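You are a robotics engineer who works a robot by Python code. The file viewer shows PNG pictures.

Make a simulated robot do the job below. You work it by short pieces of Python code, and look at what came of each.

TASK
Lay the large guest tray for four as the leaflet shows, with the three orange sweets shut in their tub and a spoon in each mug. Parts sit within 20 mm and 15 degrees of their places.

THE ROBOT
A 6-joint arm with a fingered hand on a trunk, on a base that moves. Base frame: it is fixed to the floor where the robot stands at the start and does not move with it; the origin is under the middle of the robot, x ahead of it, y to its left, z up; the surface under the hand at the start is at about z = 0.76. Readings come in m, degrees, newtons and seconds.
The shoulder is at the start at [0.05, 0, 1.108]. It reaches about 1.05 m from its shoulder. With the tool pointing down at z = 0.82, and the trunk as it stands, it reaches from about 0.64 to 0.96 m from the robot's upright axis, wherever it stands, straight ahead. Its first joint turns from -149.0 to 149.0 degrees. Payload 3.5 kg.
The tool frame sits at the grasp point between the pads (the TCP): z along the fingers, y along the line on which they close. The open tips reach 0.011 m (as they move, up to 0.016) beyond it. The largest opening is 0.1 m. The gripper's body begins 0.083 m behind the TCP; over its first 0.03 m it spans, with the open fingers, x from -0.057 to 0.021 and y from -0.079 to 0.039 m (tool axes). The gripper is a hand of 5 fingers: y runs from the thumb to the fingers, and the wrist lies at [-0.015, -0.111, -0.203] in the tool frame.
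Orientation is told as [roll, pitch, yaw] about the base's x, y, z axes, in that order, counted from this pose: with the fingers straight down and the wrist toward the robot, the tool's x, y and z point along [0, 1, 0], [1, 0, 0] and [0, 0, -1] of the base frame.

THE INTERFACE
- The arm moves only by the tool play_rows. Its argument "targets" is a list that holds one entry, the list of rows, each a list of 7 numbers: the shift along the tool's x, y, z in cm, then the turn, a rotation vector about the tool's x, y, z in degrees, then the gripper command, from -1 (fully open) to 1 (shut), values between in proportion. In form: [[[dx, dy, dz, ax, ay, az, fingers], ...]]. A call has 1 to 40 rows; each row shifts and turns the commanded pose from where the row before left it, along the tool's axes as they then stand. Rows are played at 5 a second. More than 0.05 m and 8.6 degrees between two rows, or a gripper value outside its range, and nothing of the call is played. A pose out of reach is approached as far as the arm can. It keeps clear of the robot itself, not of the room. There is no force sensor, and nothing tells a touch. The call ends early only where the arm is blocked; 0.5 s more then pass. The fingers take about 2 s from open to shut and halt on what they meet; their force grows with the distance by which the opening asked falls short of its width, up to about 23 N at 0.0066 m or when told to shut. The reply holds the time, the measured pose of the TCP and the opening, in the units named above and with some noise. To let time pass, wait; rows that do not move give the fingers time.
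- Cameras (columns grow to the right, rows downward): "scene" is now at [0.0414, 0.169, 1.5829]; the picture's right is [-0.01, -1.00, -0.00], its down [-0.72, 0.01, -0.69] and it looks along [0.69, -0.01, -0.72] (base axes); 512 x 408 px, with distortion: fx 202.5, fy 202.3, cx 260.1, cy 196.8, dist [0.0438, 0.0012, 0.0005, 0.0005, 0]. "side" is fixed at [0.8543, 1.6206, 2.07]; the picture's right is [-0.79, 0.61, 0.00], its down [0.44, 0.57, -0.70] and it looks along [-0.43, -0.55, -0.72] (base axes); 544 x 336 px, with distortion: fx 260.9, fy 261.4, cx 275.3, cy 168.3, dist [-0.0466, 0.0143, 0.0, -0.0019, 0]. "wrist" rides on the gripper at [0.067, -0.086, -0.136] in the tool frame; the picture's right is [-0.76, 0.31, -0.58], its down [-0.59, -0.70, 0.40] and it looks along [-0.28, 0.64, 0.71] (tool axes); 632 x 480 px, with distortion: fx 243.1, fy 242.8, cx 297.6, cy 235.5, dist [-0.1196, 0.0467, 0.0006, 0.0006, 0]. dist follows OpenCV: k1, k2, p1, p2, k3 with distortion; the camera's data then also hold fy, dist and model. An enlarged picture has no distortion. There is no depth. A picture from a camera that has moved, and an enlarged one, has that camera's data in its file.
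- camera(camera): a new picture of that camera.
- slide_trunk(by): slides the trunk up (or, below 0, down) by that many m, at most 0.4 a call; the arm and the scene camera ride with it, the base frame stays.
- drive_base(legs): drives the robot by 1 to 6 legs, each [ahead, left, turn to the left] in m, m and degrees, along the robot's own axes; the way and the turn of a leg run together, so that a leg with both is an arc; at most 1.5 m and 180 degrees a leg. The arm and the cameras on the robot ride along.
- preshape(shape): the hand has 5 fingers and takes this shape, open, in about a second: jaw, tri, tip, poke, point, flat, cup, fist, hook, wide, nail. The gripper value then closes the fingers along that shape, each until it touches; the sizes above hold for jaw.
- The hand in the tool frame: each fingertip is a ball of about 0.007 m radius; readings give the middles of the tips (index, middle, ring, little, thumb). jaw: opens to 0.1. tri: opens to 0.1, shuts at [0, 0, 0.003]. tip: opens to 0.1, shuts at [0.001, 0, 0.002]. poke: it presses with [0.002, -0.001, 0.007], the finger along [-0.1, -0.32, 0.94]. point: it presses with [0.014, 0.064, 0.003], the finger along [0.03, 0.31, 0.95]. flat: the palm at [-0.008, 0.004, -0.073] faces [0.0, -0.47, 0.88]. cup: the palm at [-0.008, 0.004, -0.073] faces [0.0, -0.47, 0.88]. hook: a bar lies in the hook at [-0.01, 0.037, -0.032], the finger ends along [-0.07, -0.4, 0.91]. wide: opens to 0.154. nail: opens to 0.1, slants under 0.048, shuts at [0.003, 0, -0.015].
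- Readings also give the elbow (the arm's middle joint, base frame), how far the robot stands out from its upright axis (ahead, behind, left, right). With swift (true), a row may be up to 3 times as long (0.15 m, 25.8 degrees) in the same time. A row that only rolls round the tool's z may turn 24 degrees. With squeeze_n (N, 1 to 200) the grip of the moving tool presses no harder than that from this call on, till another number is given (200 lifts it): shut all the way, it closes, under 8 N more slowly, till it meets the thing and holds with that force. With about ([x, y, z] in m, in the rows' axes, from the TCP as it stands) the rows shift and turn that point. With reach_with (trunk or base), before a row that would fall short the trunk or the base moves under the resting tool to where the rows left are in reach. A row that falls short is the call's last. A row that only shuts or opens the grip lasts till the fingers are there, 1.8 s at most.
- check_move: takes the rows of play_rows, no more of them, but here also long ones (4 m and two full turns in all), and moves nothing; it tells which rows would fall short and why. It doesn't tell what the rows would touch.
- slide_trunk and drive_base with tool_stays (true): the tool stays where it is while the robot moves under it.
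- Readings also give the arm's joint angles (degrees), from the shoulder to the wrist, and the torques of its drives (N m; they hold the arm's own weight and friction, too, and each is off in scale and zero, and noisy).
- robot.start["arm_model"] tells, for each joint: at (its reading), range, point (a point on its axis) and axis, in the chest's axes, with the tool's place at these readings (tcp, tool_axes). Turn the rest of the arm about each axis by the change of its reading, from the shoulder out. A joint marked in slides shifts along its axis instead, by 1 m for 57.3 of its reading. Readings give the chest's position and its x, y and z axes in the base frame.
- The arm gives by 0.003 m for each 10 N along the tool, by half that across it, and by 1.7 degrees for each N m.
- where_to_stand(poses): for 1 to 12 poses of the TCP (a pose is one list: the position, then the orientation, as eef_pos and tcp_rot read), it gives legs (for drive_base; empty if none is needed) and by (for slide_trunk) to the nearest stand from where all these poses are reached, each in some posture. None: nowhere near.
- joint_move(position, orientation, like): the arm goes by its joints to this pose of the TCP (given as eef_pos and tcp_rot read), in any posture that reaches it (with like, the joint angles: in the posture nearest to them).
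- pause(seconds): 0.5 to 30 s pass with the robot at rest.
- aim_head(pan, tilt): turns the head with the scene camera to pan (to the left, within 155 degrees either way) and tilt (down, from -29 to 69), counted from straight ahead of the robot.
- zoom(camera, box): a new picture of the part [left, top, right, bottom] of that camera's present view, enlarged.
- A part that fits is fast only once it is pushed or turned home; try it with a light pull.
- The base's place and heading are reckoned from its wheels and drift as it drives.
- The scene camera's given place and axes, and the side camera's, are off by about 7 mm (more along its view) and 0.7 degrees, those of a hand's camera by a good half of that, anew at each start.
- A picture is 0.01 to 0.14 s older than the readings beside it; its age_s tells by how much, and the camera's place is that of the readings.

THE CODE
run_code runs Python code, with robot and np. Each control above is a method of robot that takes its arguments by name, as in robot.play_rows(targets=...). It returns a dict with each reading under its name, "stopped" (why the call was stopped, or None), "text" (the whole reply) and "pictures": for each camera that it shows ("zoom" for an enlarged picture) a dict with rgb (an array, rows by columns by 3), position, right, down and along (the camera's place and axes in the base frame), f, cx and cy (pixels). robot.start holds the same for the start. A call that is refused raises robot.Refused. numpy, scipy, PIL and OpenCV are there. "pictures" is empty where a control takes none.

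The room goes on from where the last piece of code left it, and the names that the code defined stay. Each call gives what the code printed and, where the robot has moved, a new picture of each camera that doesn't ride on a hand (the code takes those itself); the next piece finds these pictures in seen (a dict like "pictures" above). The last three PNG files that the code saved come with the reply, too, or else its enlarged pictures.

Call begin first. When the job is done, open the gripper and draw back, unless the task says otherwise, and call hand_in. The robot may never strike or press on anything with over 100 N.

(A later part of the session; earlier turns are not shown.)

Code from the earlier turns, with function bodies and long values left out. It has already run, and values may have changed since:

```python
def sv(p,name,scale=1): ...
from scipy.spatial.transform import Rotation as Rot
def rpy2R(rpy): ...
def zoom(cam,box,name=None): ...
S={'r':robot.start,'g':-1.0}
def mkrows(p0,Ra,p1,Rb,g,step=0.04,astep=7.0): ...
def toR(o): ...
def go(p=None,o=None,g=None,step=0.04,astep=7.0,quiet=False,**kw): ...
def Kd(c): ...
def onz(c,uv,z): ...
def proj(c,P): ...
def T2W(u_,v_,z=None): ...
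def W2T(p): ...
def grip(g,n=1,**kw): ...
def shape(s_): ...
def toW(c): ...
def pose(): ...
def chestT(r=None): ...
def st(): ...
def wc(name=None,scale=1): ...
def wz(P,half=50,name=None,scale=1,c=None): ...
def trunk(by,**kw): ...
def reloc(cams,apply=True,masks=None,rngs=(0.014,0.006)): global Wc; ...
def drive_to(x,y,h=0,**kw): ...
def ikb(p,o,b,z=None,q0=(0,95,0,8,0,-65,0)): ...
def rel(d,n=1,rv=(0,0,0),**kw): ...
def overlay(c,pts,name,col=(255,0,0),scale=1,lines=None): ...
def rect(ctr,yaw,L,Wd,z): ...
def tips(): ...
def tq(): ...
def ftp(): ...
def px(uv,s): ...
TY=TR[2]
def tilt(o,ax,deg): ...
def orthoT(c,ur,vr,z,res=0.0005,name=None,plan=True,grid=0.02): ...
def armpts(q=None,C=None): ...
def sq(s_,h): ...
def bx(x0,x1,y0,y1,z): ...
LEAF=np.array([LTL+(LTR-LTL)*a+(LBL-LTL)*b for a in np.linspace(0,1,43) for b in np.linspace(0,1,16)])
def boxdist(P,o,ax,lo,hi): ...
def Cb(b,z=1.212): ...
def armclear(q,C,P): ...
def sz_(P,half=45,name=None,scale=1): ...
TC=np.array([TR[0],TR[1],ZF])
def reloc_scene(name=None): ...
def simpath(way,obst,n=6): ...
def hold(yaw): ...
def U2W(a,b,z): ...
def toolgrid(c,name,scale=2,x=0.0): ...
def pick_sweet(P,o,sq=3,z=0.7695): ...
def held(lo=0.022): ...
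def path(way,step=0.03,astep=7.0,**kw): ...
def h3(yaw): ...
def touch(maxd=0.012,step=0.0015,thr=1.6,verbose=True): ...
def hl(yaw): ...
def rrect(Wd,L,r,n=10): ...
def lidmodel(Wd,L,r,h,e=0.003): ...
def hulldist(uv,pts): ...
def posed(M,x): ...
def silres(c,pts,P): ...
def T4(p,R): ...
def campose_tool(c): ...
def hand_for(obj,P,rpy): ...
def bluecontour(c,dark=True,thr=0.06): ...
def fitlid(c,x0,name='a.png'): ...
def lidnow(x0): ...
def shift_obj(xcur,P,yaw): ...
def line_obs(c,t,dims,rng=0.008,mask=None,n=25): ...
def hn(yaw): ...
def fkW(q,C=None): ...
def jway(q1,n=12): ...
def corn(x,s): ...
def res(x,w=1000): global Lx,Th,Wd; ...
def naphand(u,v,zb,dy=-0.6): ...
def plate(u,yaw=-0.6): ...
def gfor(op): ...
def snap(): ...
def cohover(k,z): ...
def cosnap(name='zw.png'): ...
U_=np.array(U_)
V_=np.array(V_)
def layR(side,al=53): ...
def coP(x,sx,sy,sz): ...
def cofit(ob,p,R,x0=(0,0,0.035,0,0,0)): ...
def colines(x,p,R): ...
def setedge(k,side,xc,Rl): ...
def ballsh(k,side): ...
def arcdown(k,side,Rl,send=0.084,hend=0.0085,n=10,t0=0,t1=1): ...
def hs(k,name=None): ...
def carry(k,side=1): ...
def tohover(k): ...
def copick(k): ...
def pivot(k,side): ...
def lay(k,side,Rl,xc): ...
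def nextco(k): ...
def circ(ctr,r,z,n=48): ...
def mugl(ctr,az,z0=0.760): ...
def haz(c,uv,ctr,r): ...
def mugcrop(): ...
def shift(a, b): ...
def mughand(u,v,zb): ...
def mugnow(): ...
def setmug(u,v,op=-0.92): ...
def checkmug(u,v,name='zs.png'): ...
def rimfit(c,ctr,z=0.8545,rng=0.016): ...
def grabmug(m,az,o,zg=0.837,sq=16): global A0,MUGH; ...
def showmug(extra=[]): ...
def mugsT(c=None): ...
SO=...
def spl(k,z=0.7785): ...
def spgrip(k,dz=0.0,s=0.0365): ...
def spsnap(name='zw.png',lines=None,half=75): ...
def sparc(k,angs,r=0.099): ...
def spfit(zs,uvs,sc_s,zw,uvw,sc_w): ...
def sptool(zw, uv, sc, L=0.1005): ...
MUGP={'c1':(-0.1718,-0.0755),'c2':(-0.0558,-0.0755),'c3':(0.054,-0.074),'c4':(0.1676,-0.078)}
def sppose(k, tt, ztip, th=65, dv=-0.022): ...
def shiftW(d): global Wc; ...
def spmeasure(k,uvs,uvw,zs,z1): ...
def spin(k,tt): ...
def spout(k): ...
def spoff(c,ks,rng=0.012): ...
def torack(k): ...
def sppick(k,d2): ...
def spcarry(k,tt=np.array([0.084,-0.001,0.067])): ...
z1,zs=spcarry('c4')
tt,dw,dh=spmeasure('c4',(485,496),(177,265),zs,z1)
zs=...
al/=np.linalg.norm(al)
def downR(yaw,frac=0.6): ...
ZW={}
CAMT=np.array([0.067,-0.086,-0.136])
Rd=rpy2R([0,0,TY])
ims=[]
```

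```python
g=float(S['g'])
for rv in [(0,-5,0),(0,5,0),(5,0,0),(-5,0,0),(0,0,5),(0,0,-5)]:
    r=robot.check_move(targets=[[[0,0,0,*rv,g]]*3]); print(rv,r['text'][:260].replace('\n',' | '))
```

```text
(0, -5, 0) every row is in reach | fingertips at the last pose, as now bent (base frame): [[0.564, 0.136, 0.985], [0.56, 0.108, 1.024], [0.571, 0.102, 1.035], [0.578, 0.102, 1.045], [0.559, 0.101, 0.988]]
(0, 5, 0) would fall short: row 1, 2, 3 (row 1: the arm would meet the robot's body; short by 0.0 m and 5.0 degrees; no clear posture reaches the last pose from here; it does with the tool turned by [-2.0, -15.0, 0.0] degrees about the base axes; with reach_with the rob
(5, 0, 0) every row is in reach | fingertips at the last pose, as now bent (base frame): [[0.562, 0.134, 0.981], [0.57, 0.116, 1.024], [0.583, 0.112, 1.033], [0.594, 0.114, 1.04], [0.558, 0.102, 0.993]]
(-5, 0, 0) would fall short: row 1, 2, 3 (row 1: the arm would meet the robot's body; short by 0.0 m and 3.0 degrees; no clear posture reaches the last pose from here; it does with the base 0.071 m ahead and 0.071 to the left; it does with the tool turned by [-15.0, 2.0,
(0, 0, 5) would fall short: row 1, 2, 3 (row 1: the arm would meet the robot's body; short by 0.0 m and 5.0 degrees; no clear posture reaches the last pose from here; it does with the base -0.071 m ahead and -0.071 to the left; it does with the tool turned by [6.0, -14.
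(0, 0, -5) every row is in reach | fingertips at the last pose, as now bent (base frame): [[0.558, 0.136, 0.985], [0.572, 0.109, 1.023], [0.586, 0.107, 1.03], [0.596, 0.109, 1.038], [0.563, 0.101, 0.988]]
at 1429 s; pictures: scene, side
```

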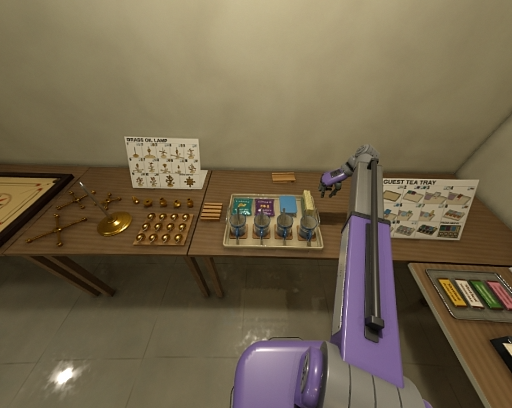

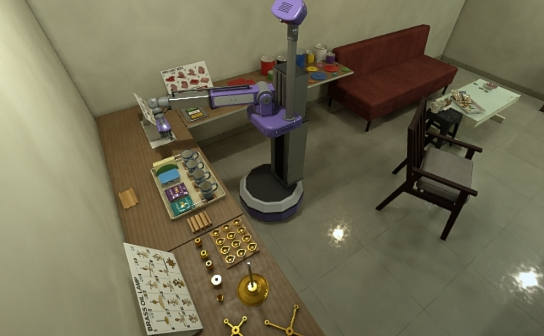

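```python
rel([0,0,0],4,rv=(0,-22,0)); st()
go([0.62,0.25,0.99],tilt(rpy2R([0,0,70]),'y',-20)); go([0.66,0.22,0.99],[0,0,TY])
Rd=rpy2R([0,0,TY]); ims=[]
for k in ('c4','c3','c2','c1'):
    u,v=MUGP[k]; pc=T2W(u-0.005,v+0.0,1.125); ph=pc-Rd@CAMT
    if not simpath([(ph,Rd)],{'leaf':LEAF}): break
    go(ph,Rd); m=T2W(u,v,0.82); z=wz(m,75); ZW[k]=z
    ims.append(orthoT(z,(u-0.056,u+0.056),(v-0.09,v+0.07),0.8675,0.0003,plan=False,grid=0.02))
sv(np.hstack(ims[::-1]),'o.png')
```

```text
t 1429.9 pos [0.5805 0.1331 0.9884] rpy [-21.1   1.6  83.9] open 0.0212 J [23.0, 91.5, 0.0, 8.5, 40.2, -87.7, -118.8] chest [-0.099  0.324  1.17 ]
t 1431.8 pos [0.6191 0.2481 0.9887] rpy [-20.1   0.4  70.3] open 0.0212 J [11.1, 91.5, 0.0, 6.9, 37.1, -72.5, -97.9] chest [-0.1    0.325  1.17 ]
t 1434.6 pos [0.6614 0.221  0.9911] rpy [ 0.4 -0.1 -5.2] open 0.0212 J [5.9, 92.2, 0.0, 7.3, 3.8, -55.2, -5.7] chest [-0.099  0.325  1.17 ]
path ok True end q [ 15.6  92.1   0.    5.7  10.6 -56.5 -17.7] {'leaf': 0.206}
t 1435.6 pos [0.609  0.1307 0.9904] rpy [-0.1  0.2 -4.7] open 0.0212 J [15.7, 92.2, 0.0, 5.7, 10.7, -56.8, -18.2] chest [-0.1    0.325  1.17 ]
path ok True end q [  4.3  92.2   0.    5.    2.5 -55.2  -4.1] {'leaf': 0.226}
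t 1436.6 pos [0.6207 0.2457 0.9892] rpy [ 0.  -0.1 -4.8] open 0.0212 J [4.3, 92.1, 0.0, 4.8, 2.6, -55.0, -4.3] chest [-0.099  0.325  1.172]
path ok True end q [ -6.9  92.1   0.    5.1  -5.6 -55.4   9.4] {'leaf': 0.34}
t 1437.8 pos [0.6309 0.35   0.9875] rpy [-0.  -0.1 -5.3] open 0.0212 J [-6.6, 92.1, 0.0, 5.1, -5.7, -55.3, 9.6] chest [-0.099  0.325  1.172]
path ok True end q [-18.   92.    0.    6.6 -13.3 -57.2  22.6] {'leaf': 0.447}
t 1438.9 pos [0.6387 0.4712 0.9901] rpy [ 0.  -0.1 -5. ] open 0.0212 J [-18.2, 92.2, 0.0, 6.5, -13.5, -57.4, 22.7] chest [-0.099  0.325  1.172]
at 1439 s; pictures: scene, side, o.png
```

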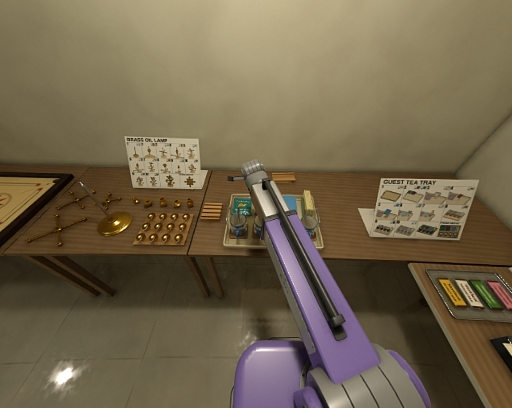

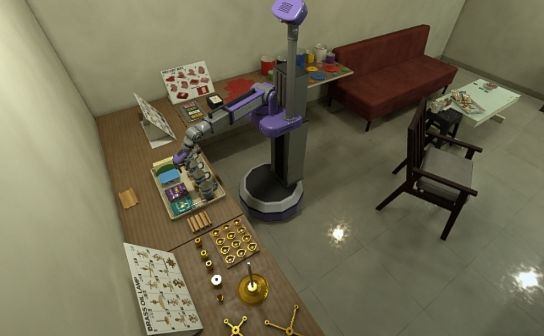

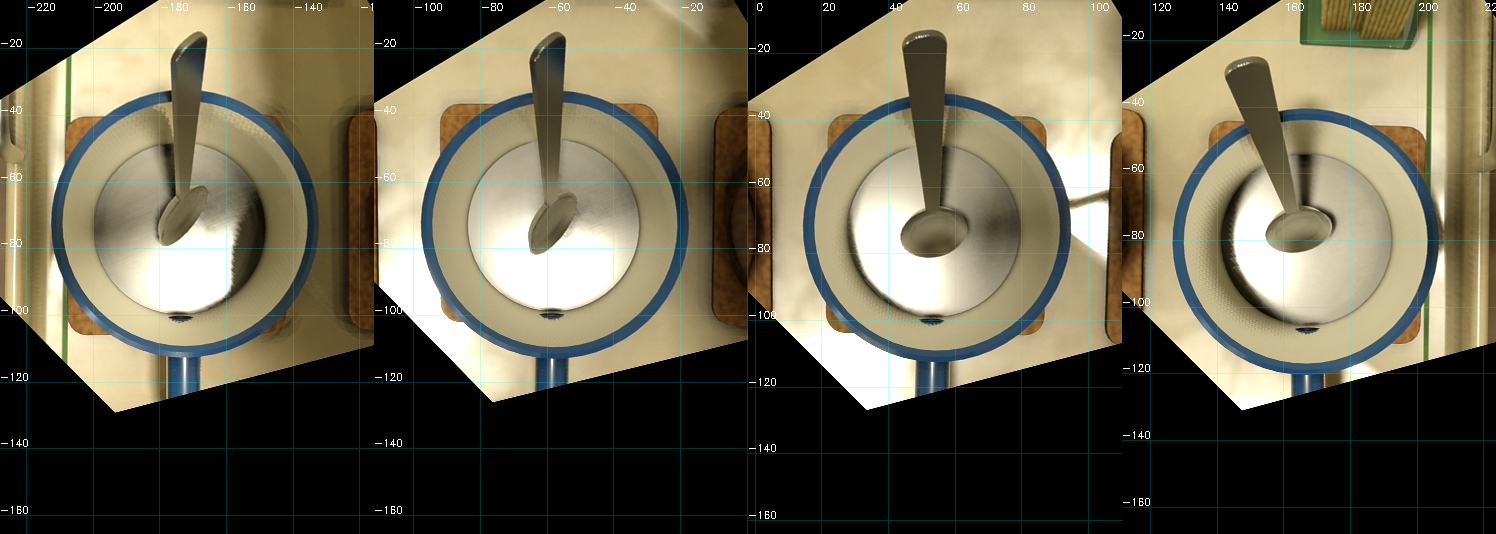

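```python
go([0.66,0.22,1.0],[0,0,TY]); go([0.66,0.12,1.0],[0,0,TY])
cs=sz_(TC+np.array([0.05,0,0]),80); reloc([cs,wc()],apply=False)
def top_ray(k,pxy):
    u,v=MUGP[k]; i=('c1','c2','c3','c4').index(k); uu=u-0.056+(pxy[0]-374*i)*0.0003; vv=v+0.07-pxy[1]*0.0003
    return proj(ZW[k],T2W(uu,vv,0.8675))
TOP={'c1':((190,38),(168,243),(185,224)),'c2':((549,38),(538,252),(555,225)),'c3':((925,33),(934,256),(937,227)),'c4':((1246,61),(1300,252),(1306,241))}
SP={}
for k,(e,t_,m_) in TOP.items():
    c=ZW[k]; m=onz(c,top_ray(k,m_),0.8675); T=onz(c,top_ray(k,t_),0.779)
    zs_=np.linspace(0.885,0.92,200); E=np.array([onz(c,top_ray(k,e),z) for z in zs_]); E=E[np.argmin(np.abs(np.linalg.norm(E-T,axis=1)-0.137))]
    f=lambda P:np.array([(P-m)@U_,(P-m)@V_,P[2]]); SP[k]=(f(E),f(T)); a=SP[k][0]-SP[k][1]
    print(k,'mug',np.round(W2T(m)[:2],4),'end',f(E).round(4),'tip',f(T).round(4),'lean',np.degrees(np.arctan2(np.hypot(a[0],a[1]),a[2])).round(1),'az',np.degrees(np.arctan2(a[0],a[1])).round(1))
zs=sz_(T2W(-0.11,-0.05,0.86),24)
overlay(zs,[T2W(MUGP[k][0]+SP[k][0][0],MUGP[k][1]+SP[k][0][1],SP[k][0][2]) for k in SP],'zs.png',scale=2);
```

```text
t 1440.7 pos [0.6626 0.2188 0.9996] rpy [ 0.2  0.1 -4.8] open 0.0212 J [6.1, 93.1, 0.0, 7.5, 4.1, -56.2, -6.6] chest [-0.099  0.324  1.172]
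t 1441.9 pos [0.6597 0.1193 1.0002] rpy [ 0.2  0.1 -4.8] open 0.0212 J [15.1, 92.9, 0.0, 8.7, 10.3, -57.2, -17.2] chest [-0.098  0.325  1.171]
reloc [-4.35 -0.04  0.92] inliers R,L,back,front [18, 4, 10, 0] of 34 med 0.25
c1 mug [-0.1723 -0.0727] end [0.0005 0.0467 0.9054] tip [-0.0051 -0.0059  0.779 ] lean 22.7 az 6.1
c2 mug [-0.0575 -0.073 ] end [-0.0016  0.0481  0.9028] tip [-0.0066 -0.0106  0.779 ] lean 25.4 az 4.9
c3 mug [ 0.0547 -0.0721] end [-0.0036  0.0497  0.9021] tip [ 0.0001 -0.0103  0.779 ] lean 26.1 az -3.6
c4 mug [ 0.1668 -0.0803] end [-0.0156  0.046   0.9054] tip [-0.0018 -0.0048  0.779 ] lean 22.6 az -15.2
at 1442 s; pictures: scene, side, zs.png
```

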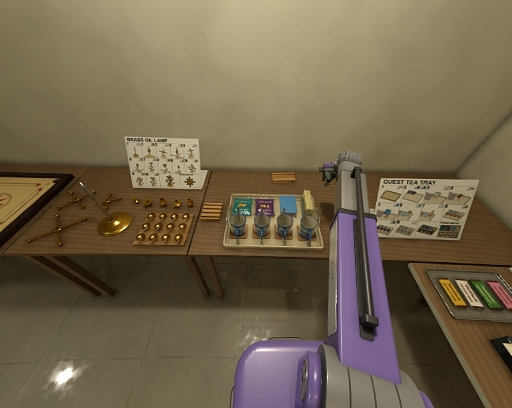

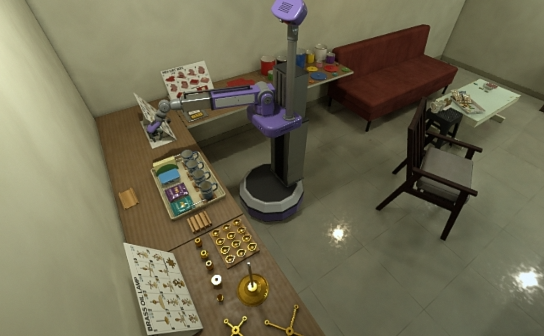

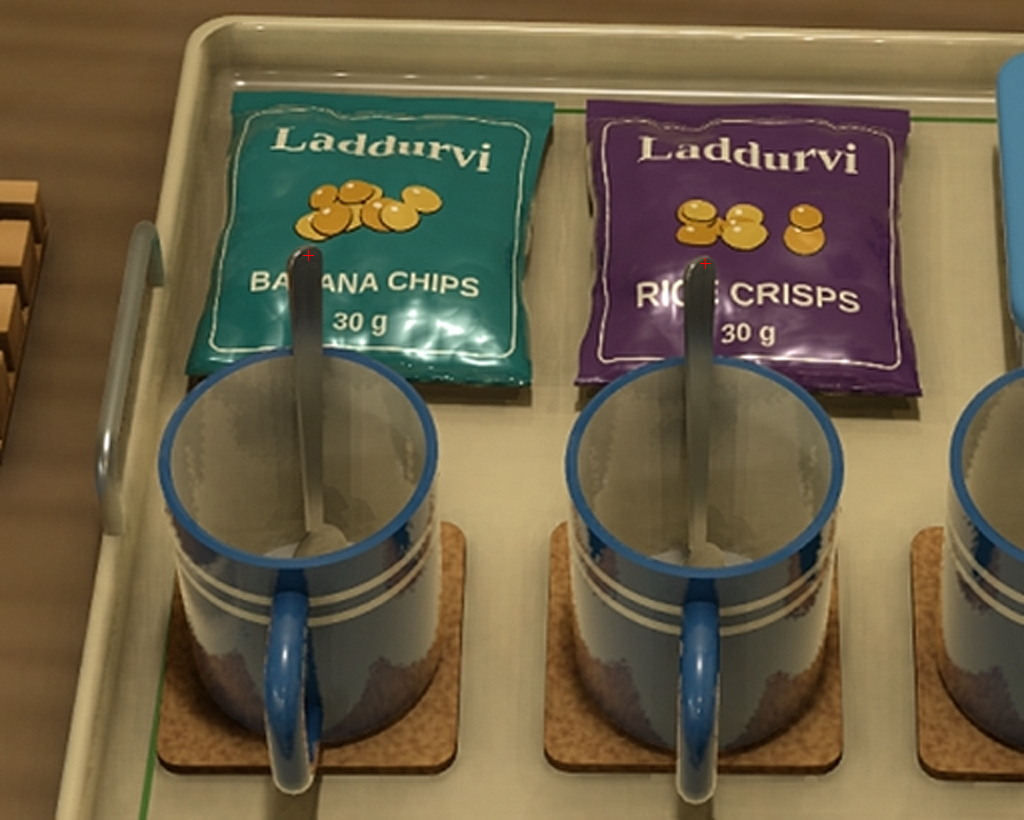

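```python
MUGC={'c1':(-0.1723,-0.0727),'c2':(-0.0575,-0.073),'c3':(0.0547,-0.0721),'c4':(0.1668,-0.0803)}
def inM(k,q): return T2W(MUGC[k][0]+q[0],MUGC[k][1]+q[1],q[2])
def spframe(E,T,phi):
    a=(T-E)/np.linalg.norm(T-E); n=V_-(V_@a)*a; n/=np.linalg.norm(n); w=-np.cross(n,a); f=np.radians(phi); y=n*np.cos(f)-w*np.sin(f)
    return np.array([np.cross(y,a),y,a]).T
def splines(E,R): return np.array([E-R[:,2]*a+R[:,0]*b for a,b in SO])
def chk(way):
    p,R=pose(); rows=[]
    for p1,o in way: rows+=mkrows(p,R,np.array(p1),toR(o),S['g'],0.2,25); p,R=np.array(p1),toR(o)
    t=robot.check_move(targets=[rows])['text']; print(t.split('\n')[0][:250]); return t.startswith('every row')
ET=np.array([0,-0.025+0.137*np.sin(np.radians(33.5)),0.7795+0.137*np.cos(np.radians(33.5))]); TT=np.array([0,-0.025,0.7795])
def sphover(k,phi):
    E,T=inM(k,SP[k][0]),inM(k,SP[k][1]); R=spframe(E,T,phi); pg=E+R[:,2]*0.007
    R2=spframe(inM(k,ET),inM(k,TT),0); p2=inM(k,ET)+R2[:,2]*0.007
    up=pg-R[:,2]*0.03+[0,0,0.05]
    if chk([(up,R),(pg-R[:,2]*0.025,R),(pg,R),(p2,R2),(p2-R2[:,2]*0.05,R2)]):
        path([(up,R),(pg-R[:,2]*0.025,R,0.012)],step=0.04)
        z=wz(pg+R[:,2]*0.01,70); m=inM(k,[0,0,0]); f,s=rimfit(wz(m+[0,0,0.86],90),m,0.8675,0.006); print('mug off',(f-m[:2]).round(4),s)
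        overlay(z,[E],'zw.png',scale=1.5,lines=[splines(E,R),circ(m,0.04,0.8675)])
        z3=toW(zoom('side',[185,160,225,200])); sv(z3,'z3.png',1.5)
    return E,R
trunk(1.205-chestT()[2,3])
shape('tip'); grip(gfor(0.018),1,squeeze_n=12); grip(gfor(0.018),1); print(S['r']['opening'],S['r']['fingertips'][0],S['r']['fingertips'][4])
E,R=sphover('c1',45)
```

```text
t 1443.0 pos [0.6602 0.1189 1.033 ] rpy [ 0.1  0.1 -4.8] open 0.0212 J [15.0, 93.0, 0.0, 8.7, 10.2, -57.2, -17.0] chest [-0.1    0.325  1.204]
0.0236 [0.0012, 0.0165, 0.0028] [0.0003, -0.0168, 0.0035]
every row is in reach
t 1450.5 pos [0.618  0.532  0.9178] rpy [17.7 14.1 42.7] open 0.0236 J [-13.7, 83.7, 0.0, 11.8, 26.3, -72.8, -30.7] chest [-0.099  0.324  1.204]
mug off [0.004  0.0008] 0.115
at 1450 s; pictures: scene, side, zw.png, z3.png
```

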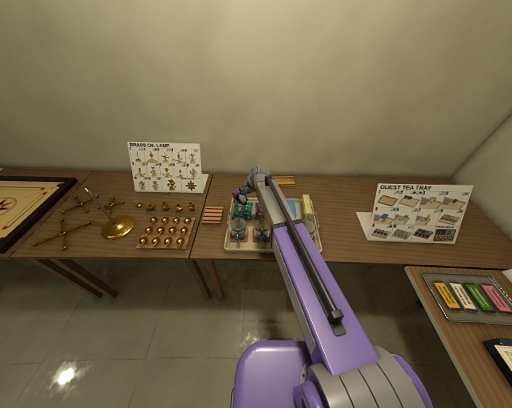

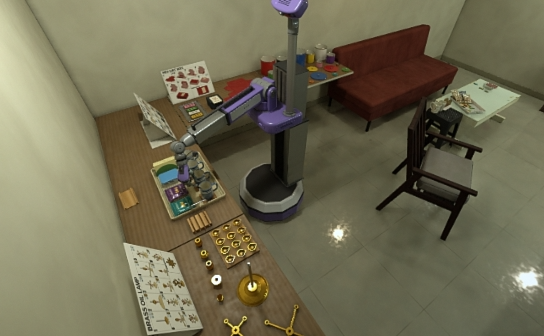

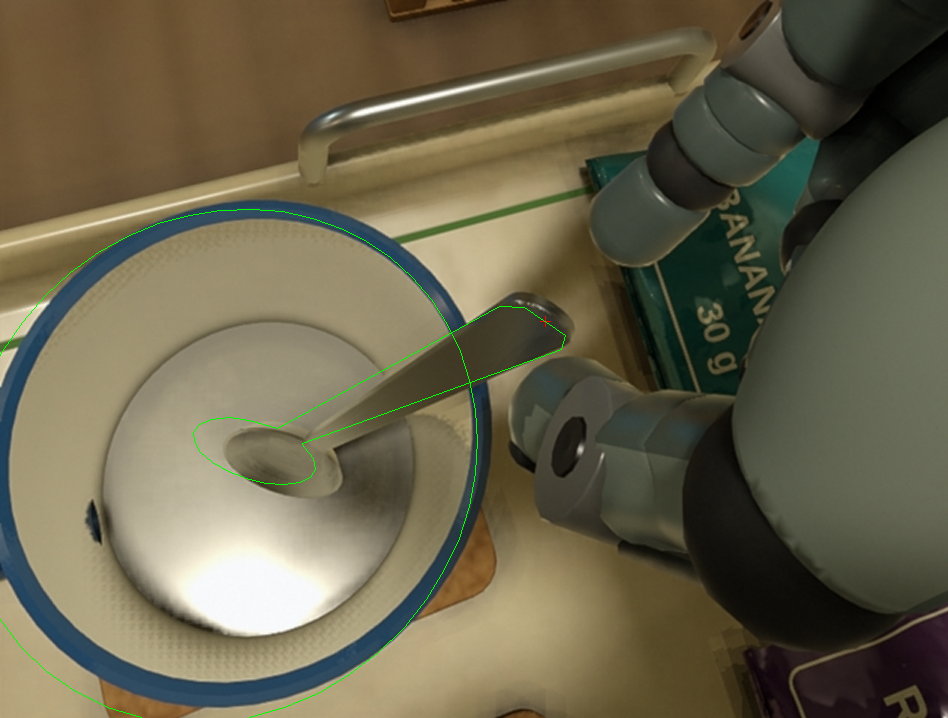

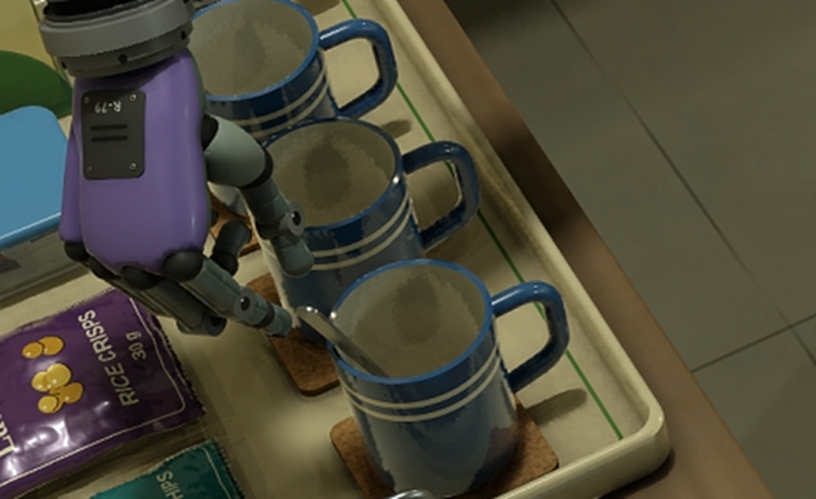

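```python
st(); print(E,R.round(3)); print(tips().round(4))
pg=E+R[:,2]*0.007
z=wz(pg+R[:,2]*0.01,70); m=inM('c1',[0,0,0]); f,s=rimfit(wz(m+[0,0,0.86],90),m,0.8675,0.006); print('mug off',(f-m[:2]).round(4),s)
overlay(z,[E],'zw.png',scale=1.5,lines=[splines(E,R),circ(m,0.04,0.8675)])
sz_(T2W(0,-0.02,0.8),60,'zs.png',2)
wc('w.png',1.5)
```

```text
t 1450.5 pos [0.618  0.532  0.9178] rpy [17.7 14.1 42.7] open 0.0236 J [-13.7, 83.7, 0.0, 11.8, 26.3, -72.8, -30.7] chest [-0.099  0.324  1.204]
[0.6092 0.5338 0.9054] [[-0.59   0.713 -0.379]
 [ 0.748  0.659  0.074]
 [ 0.302 -0.24  -0.923]]
[[0.628  0.5439 0.9115]
 [0.6268 0.5143 0.9482]
 [0.6352 0.5003 0.9524]
 [0.645  0.4929 0.9569]
 [0.6045 0.5214 0.9187]]
mug off [ 0.0036 -0.0004] 0.115
at 1450 s; pictures: zw.png, zs.png, w.png
```

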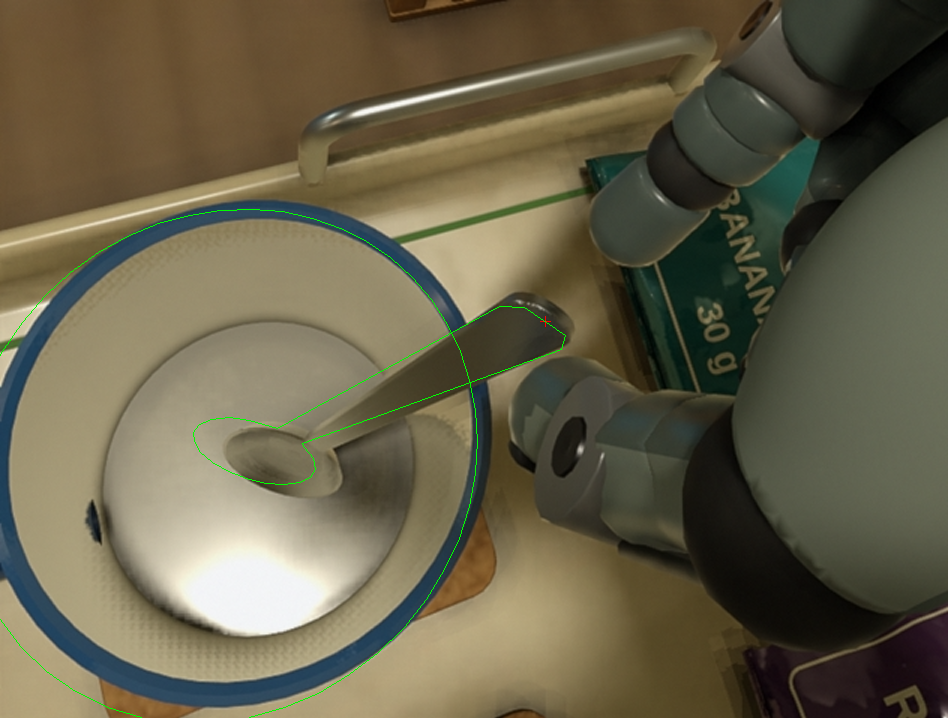

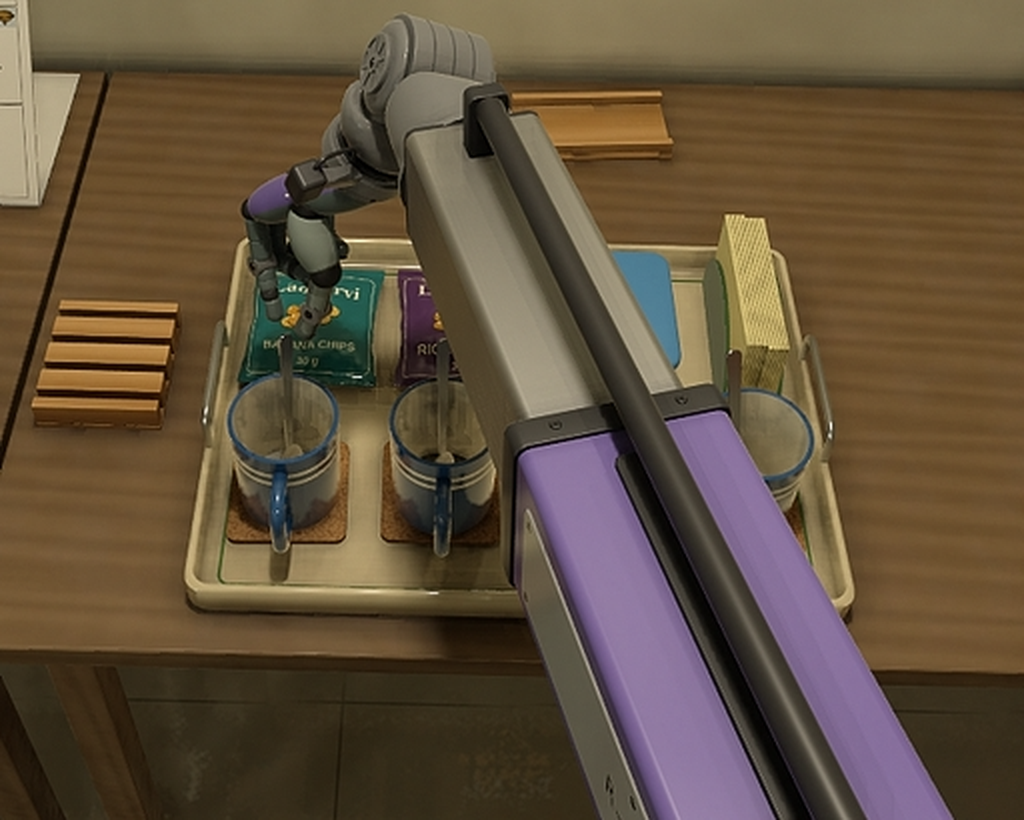

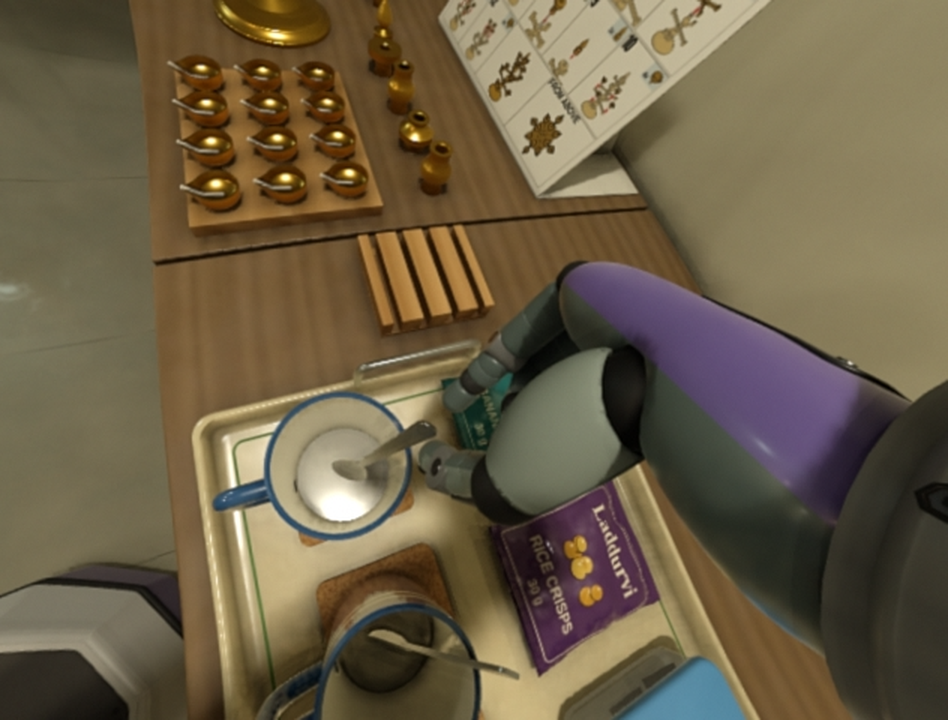

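```python
shiftW([-0.003,-0.0003])
go(pg-R[:,2]*0.02,R,step=0.01)
go(pg,R,step=0.006)
z=wz(pg+R[:,2]*0.01,60); overlay(z,[E],'zw.png',scale=1.5,lines=[splines(E,R),circ(m,0.04,0.8675)])
z3=toW(zoom('side',[185,160,225,200])); sv(z3,'z3.png',1.5)
sz_(pg,18,'zs.png',1.5)
```

```text
t 1450.9 pos [0.6127 0.533  0.9178] rpy [18.1 13.8 42.8] open 0.0236 J [-13.6, 83.6, 0.0, 11.7, 26.7, -72.7, -30.9] chest [-0.102  0.324  1.204]
t 1452.2 pos [0.6076 0.5338 0.8997] rpy [18.2 13.8 42.8] open 0.0236 J [-13.8, 82.0, 0.0, 11.6, 26.9, -71.2, -31.5] chest [-0.102  0.324  1.204]
at 1452 s; pictures: scene, side, zw.png, z3.png, zs.png
```

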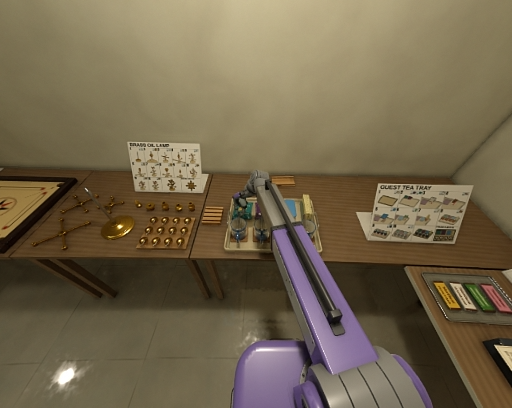

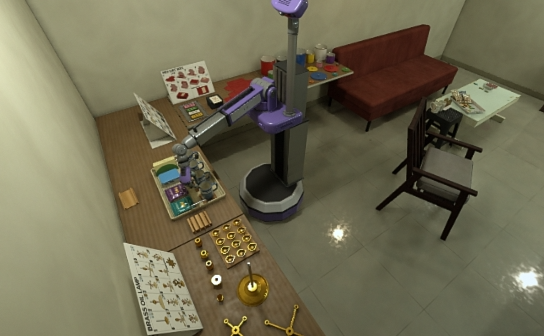

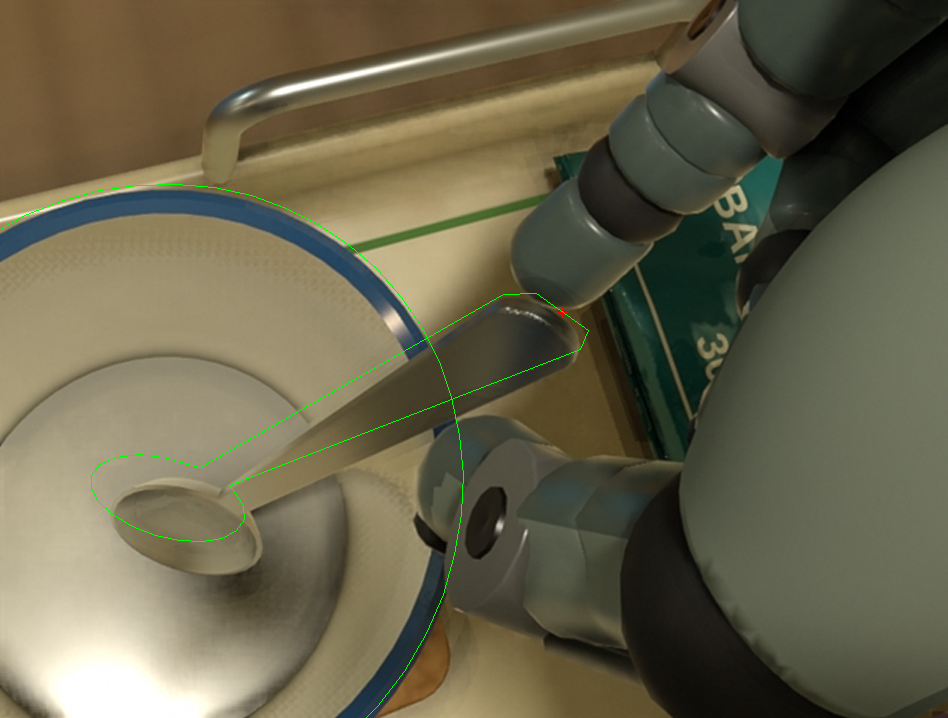

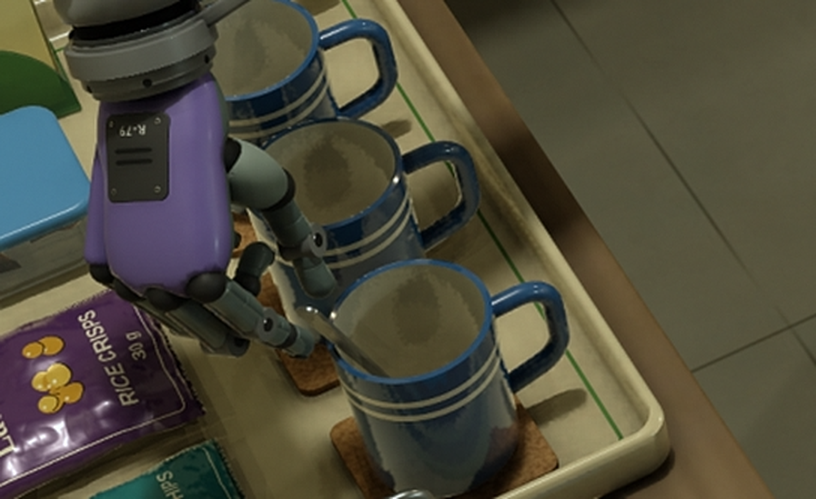

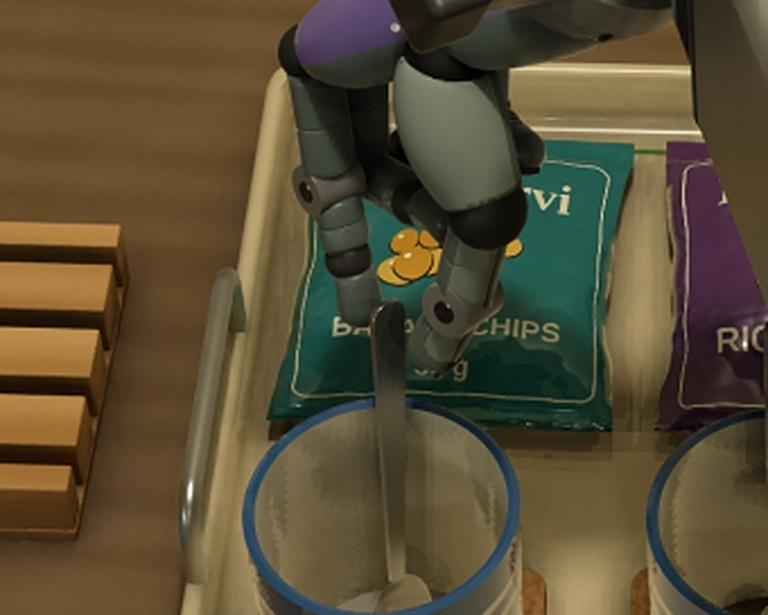

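```python
r=grip(1,2,squeeze_n=6); t=tips(); print(r['opening'],np.linalg.norm(t[0]-t[4]),np.round(r['fingertips'],4))
z=wz(pg+R[:,2]*0.01,60); overlay(z,[E],'zw.png',scale=1.5,lines=[splines(E,R),circ(m,0.04,0.8675)])
z3=toW(zoom('side',[185,160,225,200])); sv(z3,'z3.png',1.5)
sz_(pg,18,'zs.png',1.5)
```

```text
0.0069 0.02514875742457274 [[ 0.0011  0.0154  0.0031]
 [-0.0087 -0.011  -0.032 ]
 [-0.0238 -0.017  -0.0406]
 [-0.0338 -0.016  -0.0489]
 [ 0.0004 -0.0097  0.0045]]
at 1456 s; pictures: scene, side, zw.png, z3.png, zs.png
```

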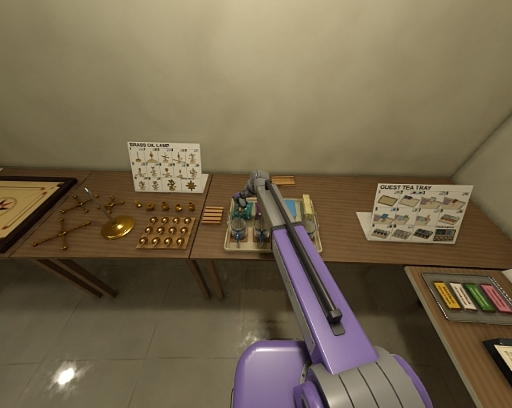

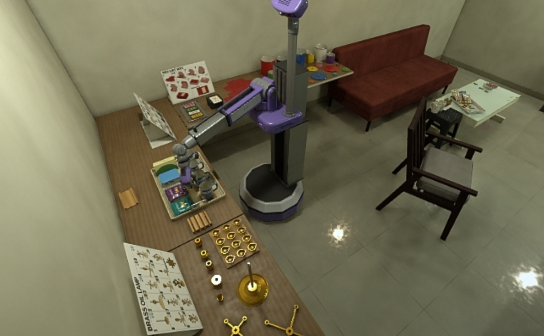

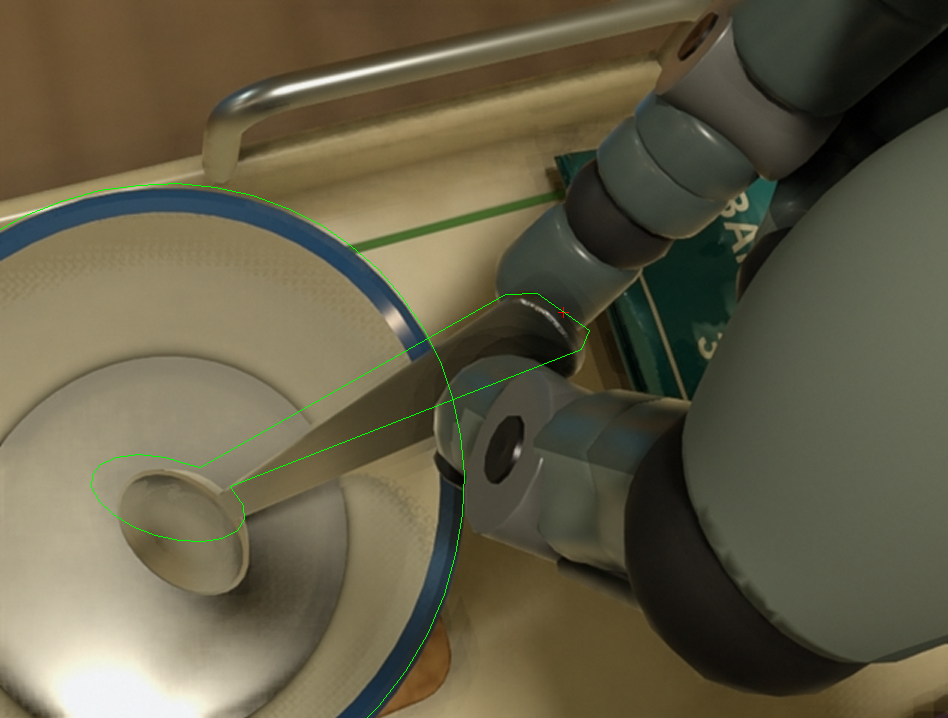

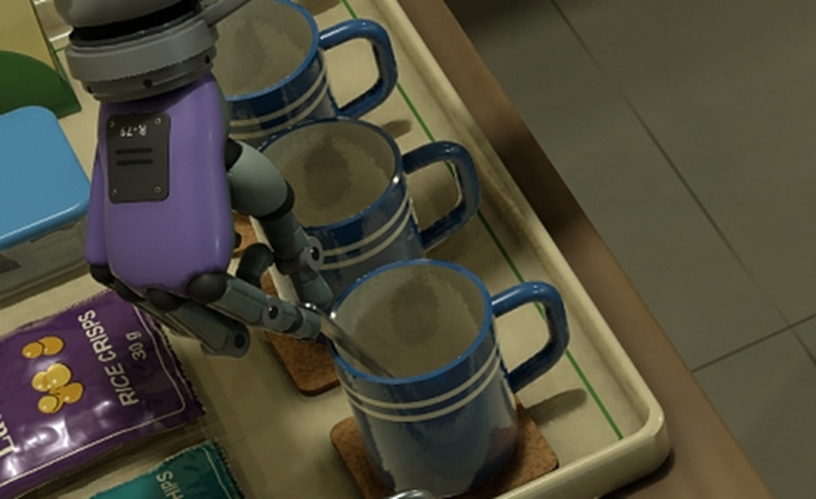

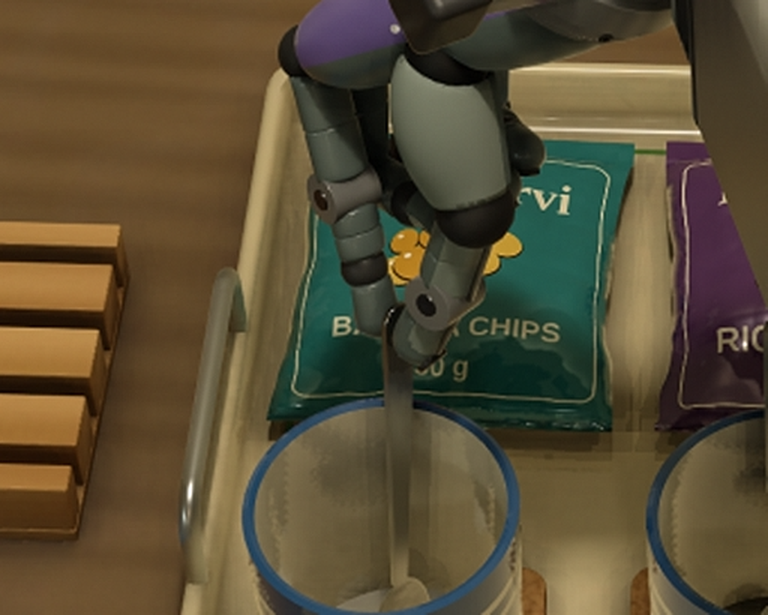

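```python
for i in range(2):
    r=grip(1,3,squeeze_n=6); t=tips(); print(r['opening'],np.linalg.norm(t[0]-t[4]),np.round(r['fingertips'],4)[[0,4]])
z=wz(pg+R[:,2]*0.01,60); overlay(z,list(tips()[[0,4]]),'zw.png',scale=1.5,lines=[circ(m,0.04,0.8675)])
z3=toW(zoom('side',[190,172,215,197])); sv(z3,'z3.png',1.5)
```

```text
0.0029 0.013363382805263021 [[ 0.0014  0.0051  0.0005]
 [ 0.0003 -0.008   0.0029]]
0.0029 0.013363382805263021 [[ 0.0014  0.0051  0.0005]
 [ 0.0003 -0.008   0.0029]]
at 1458 s; pictures: scene, side, zw.png, z3.png
```

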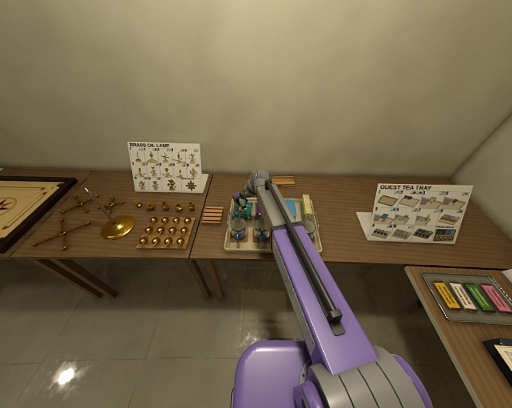

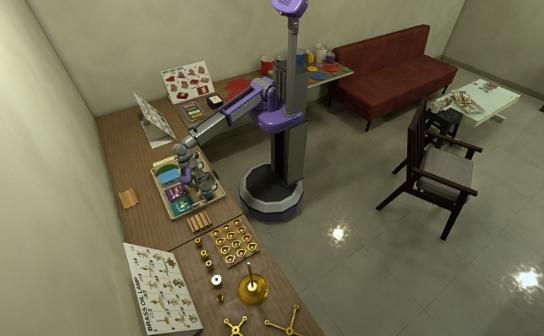

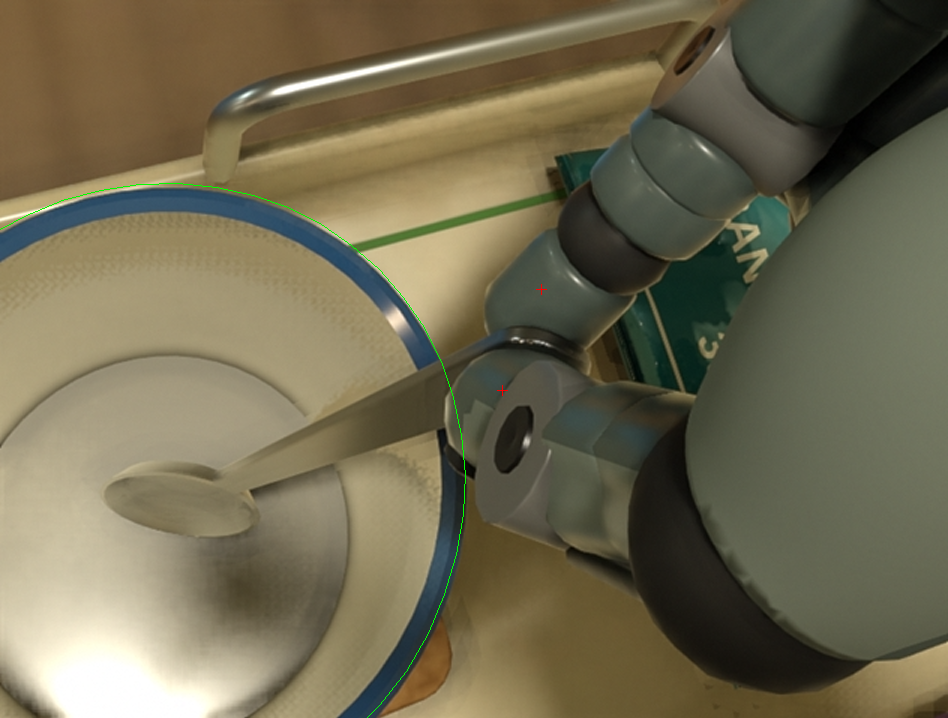

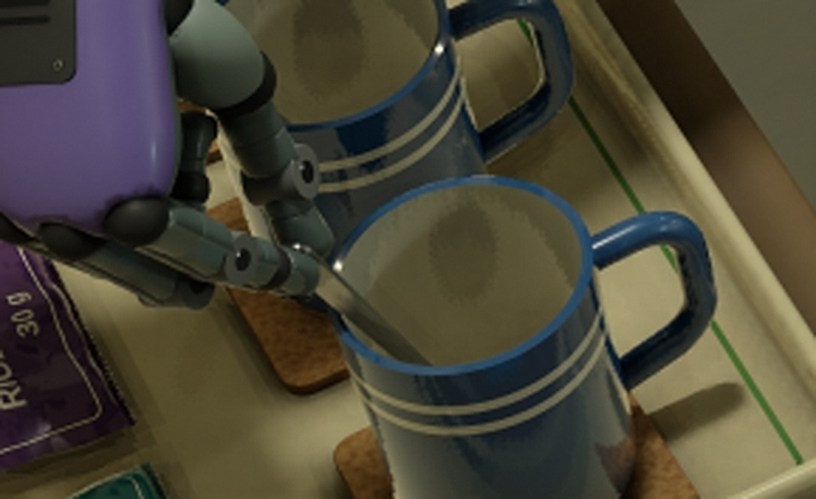

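```python
def spturn(k,phi0):
    p,R_=pose()
    E0,T0=inM(k,SP[k][0]),inM(k,SP[k][1])
    p1=p+np.array([0,0,0.004])-V_*0.002
    go(p1,R_,step=0.003)
    R1=spframe(E0,T0,0); go(p1,R1,astep=5)
    R2=spframe(inM(k,ET),inM(k,TT),0); p2=inM(k,ET)+R2[:,2]*0.007
    go(p2+np.array([0,0,0.004])-V_*0.001,R2,step=0.002,astep=2)
    t=tips(); print('tipdist',np.linalg.norm(t[0]-t[4]))
    return p2,R2
def splook(k,p2,R2):
    m=inM(k,[0,0,0]); p,R_=pose()
    z=wz(p+R_[:,2]*0.04,70); overlay(z,[],'zw.png',scale=1.5,lines=[splines(inM(k,ET),R2),circ(m,0.04,0.8675)])
    z3=toW(zoom('side',[185,160,225,200])); sv(z3,'z3.png',1.5)
    zs=sz_(m+[0,0,0.87],20); overlay(zs,[],'zs.png',scale=1.5,lines=[splines(inM(k,ET),R2),circ(m,0.04,0.8675)])
p2,R2=spturn('c1',45); splook('c1',p2,R2)
```

```text
t 1459.1 pos [0.6046 0.5352 0.9032] rpy [18.1 13.8 42.8] open 0.0026 J [-13.9, 82.3, 0.0, 11.4, 26.9, -71.4, -31.3] chest [-0.102  0.324  1.204]
t 1461.7 pos [0.6047 0.5336 0.904 ] rpy [ 2.8 22.8 -4. ] open 0.0026 J [-20.8, 84.0, 0.0, 10.4, -3.1, -69.7, 22.8] chest [-0.102  0.324  1.204]
t 1463.5 pos [0.6082 0.5356 0.8921] rpy [ 0.  33.4 -5.1] open 0.0 J [-20.3, 83.5, 0.0, 13.2, -1.3, -80.2, 21.4] chest [-0.102  0.324  1.204]
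tipdist 0.011630133275246708
at 1464 s; pictures: scene, side, zw.png, z3.png, zs.png
```

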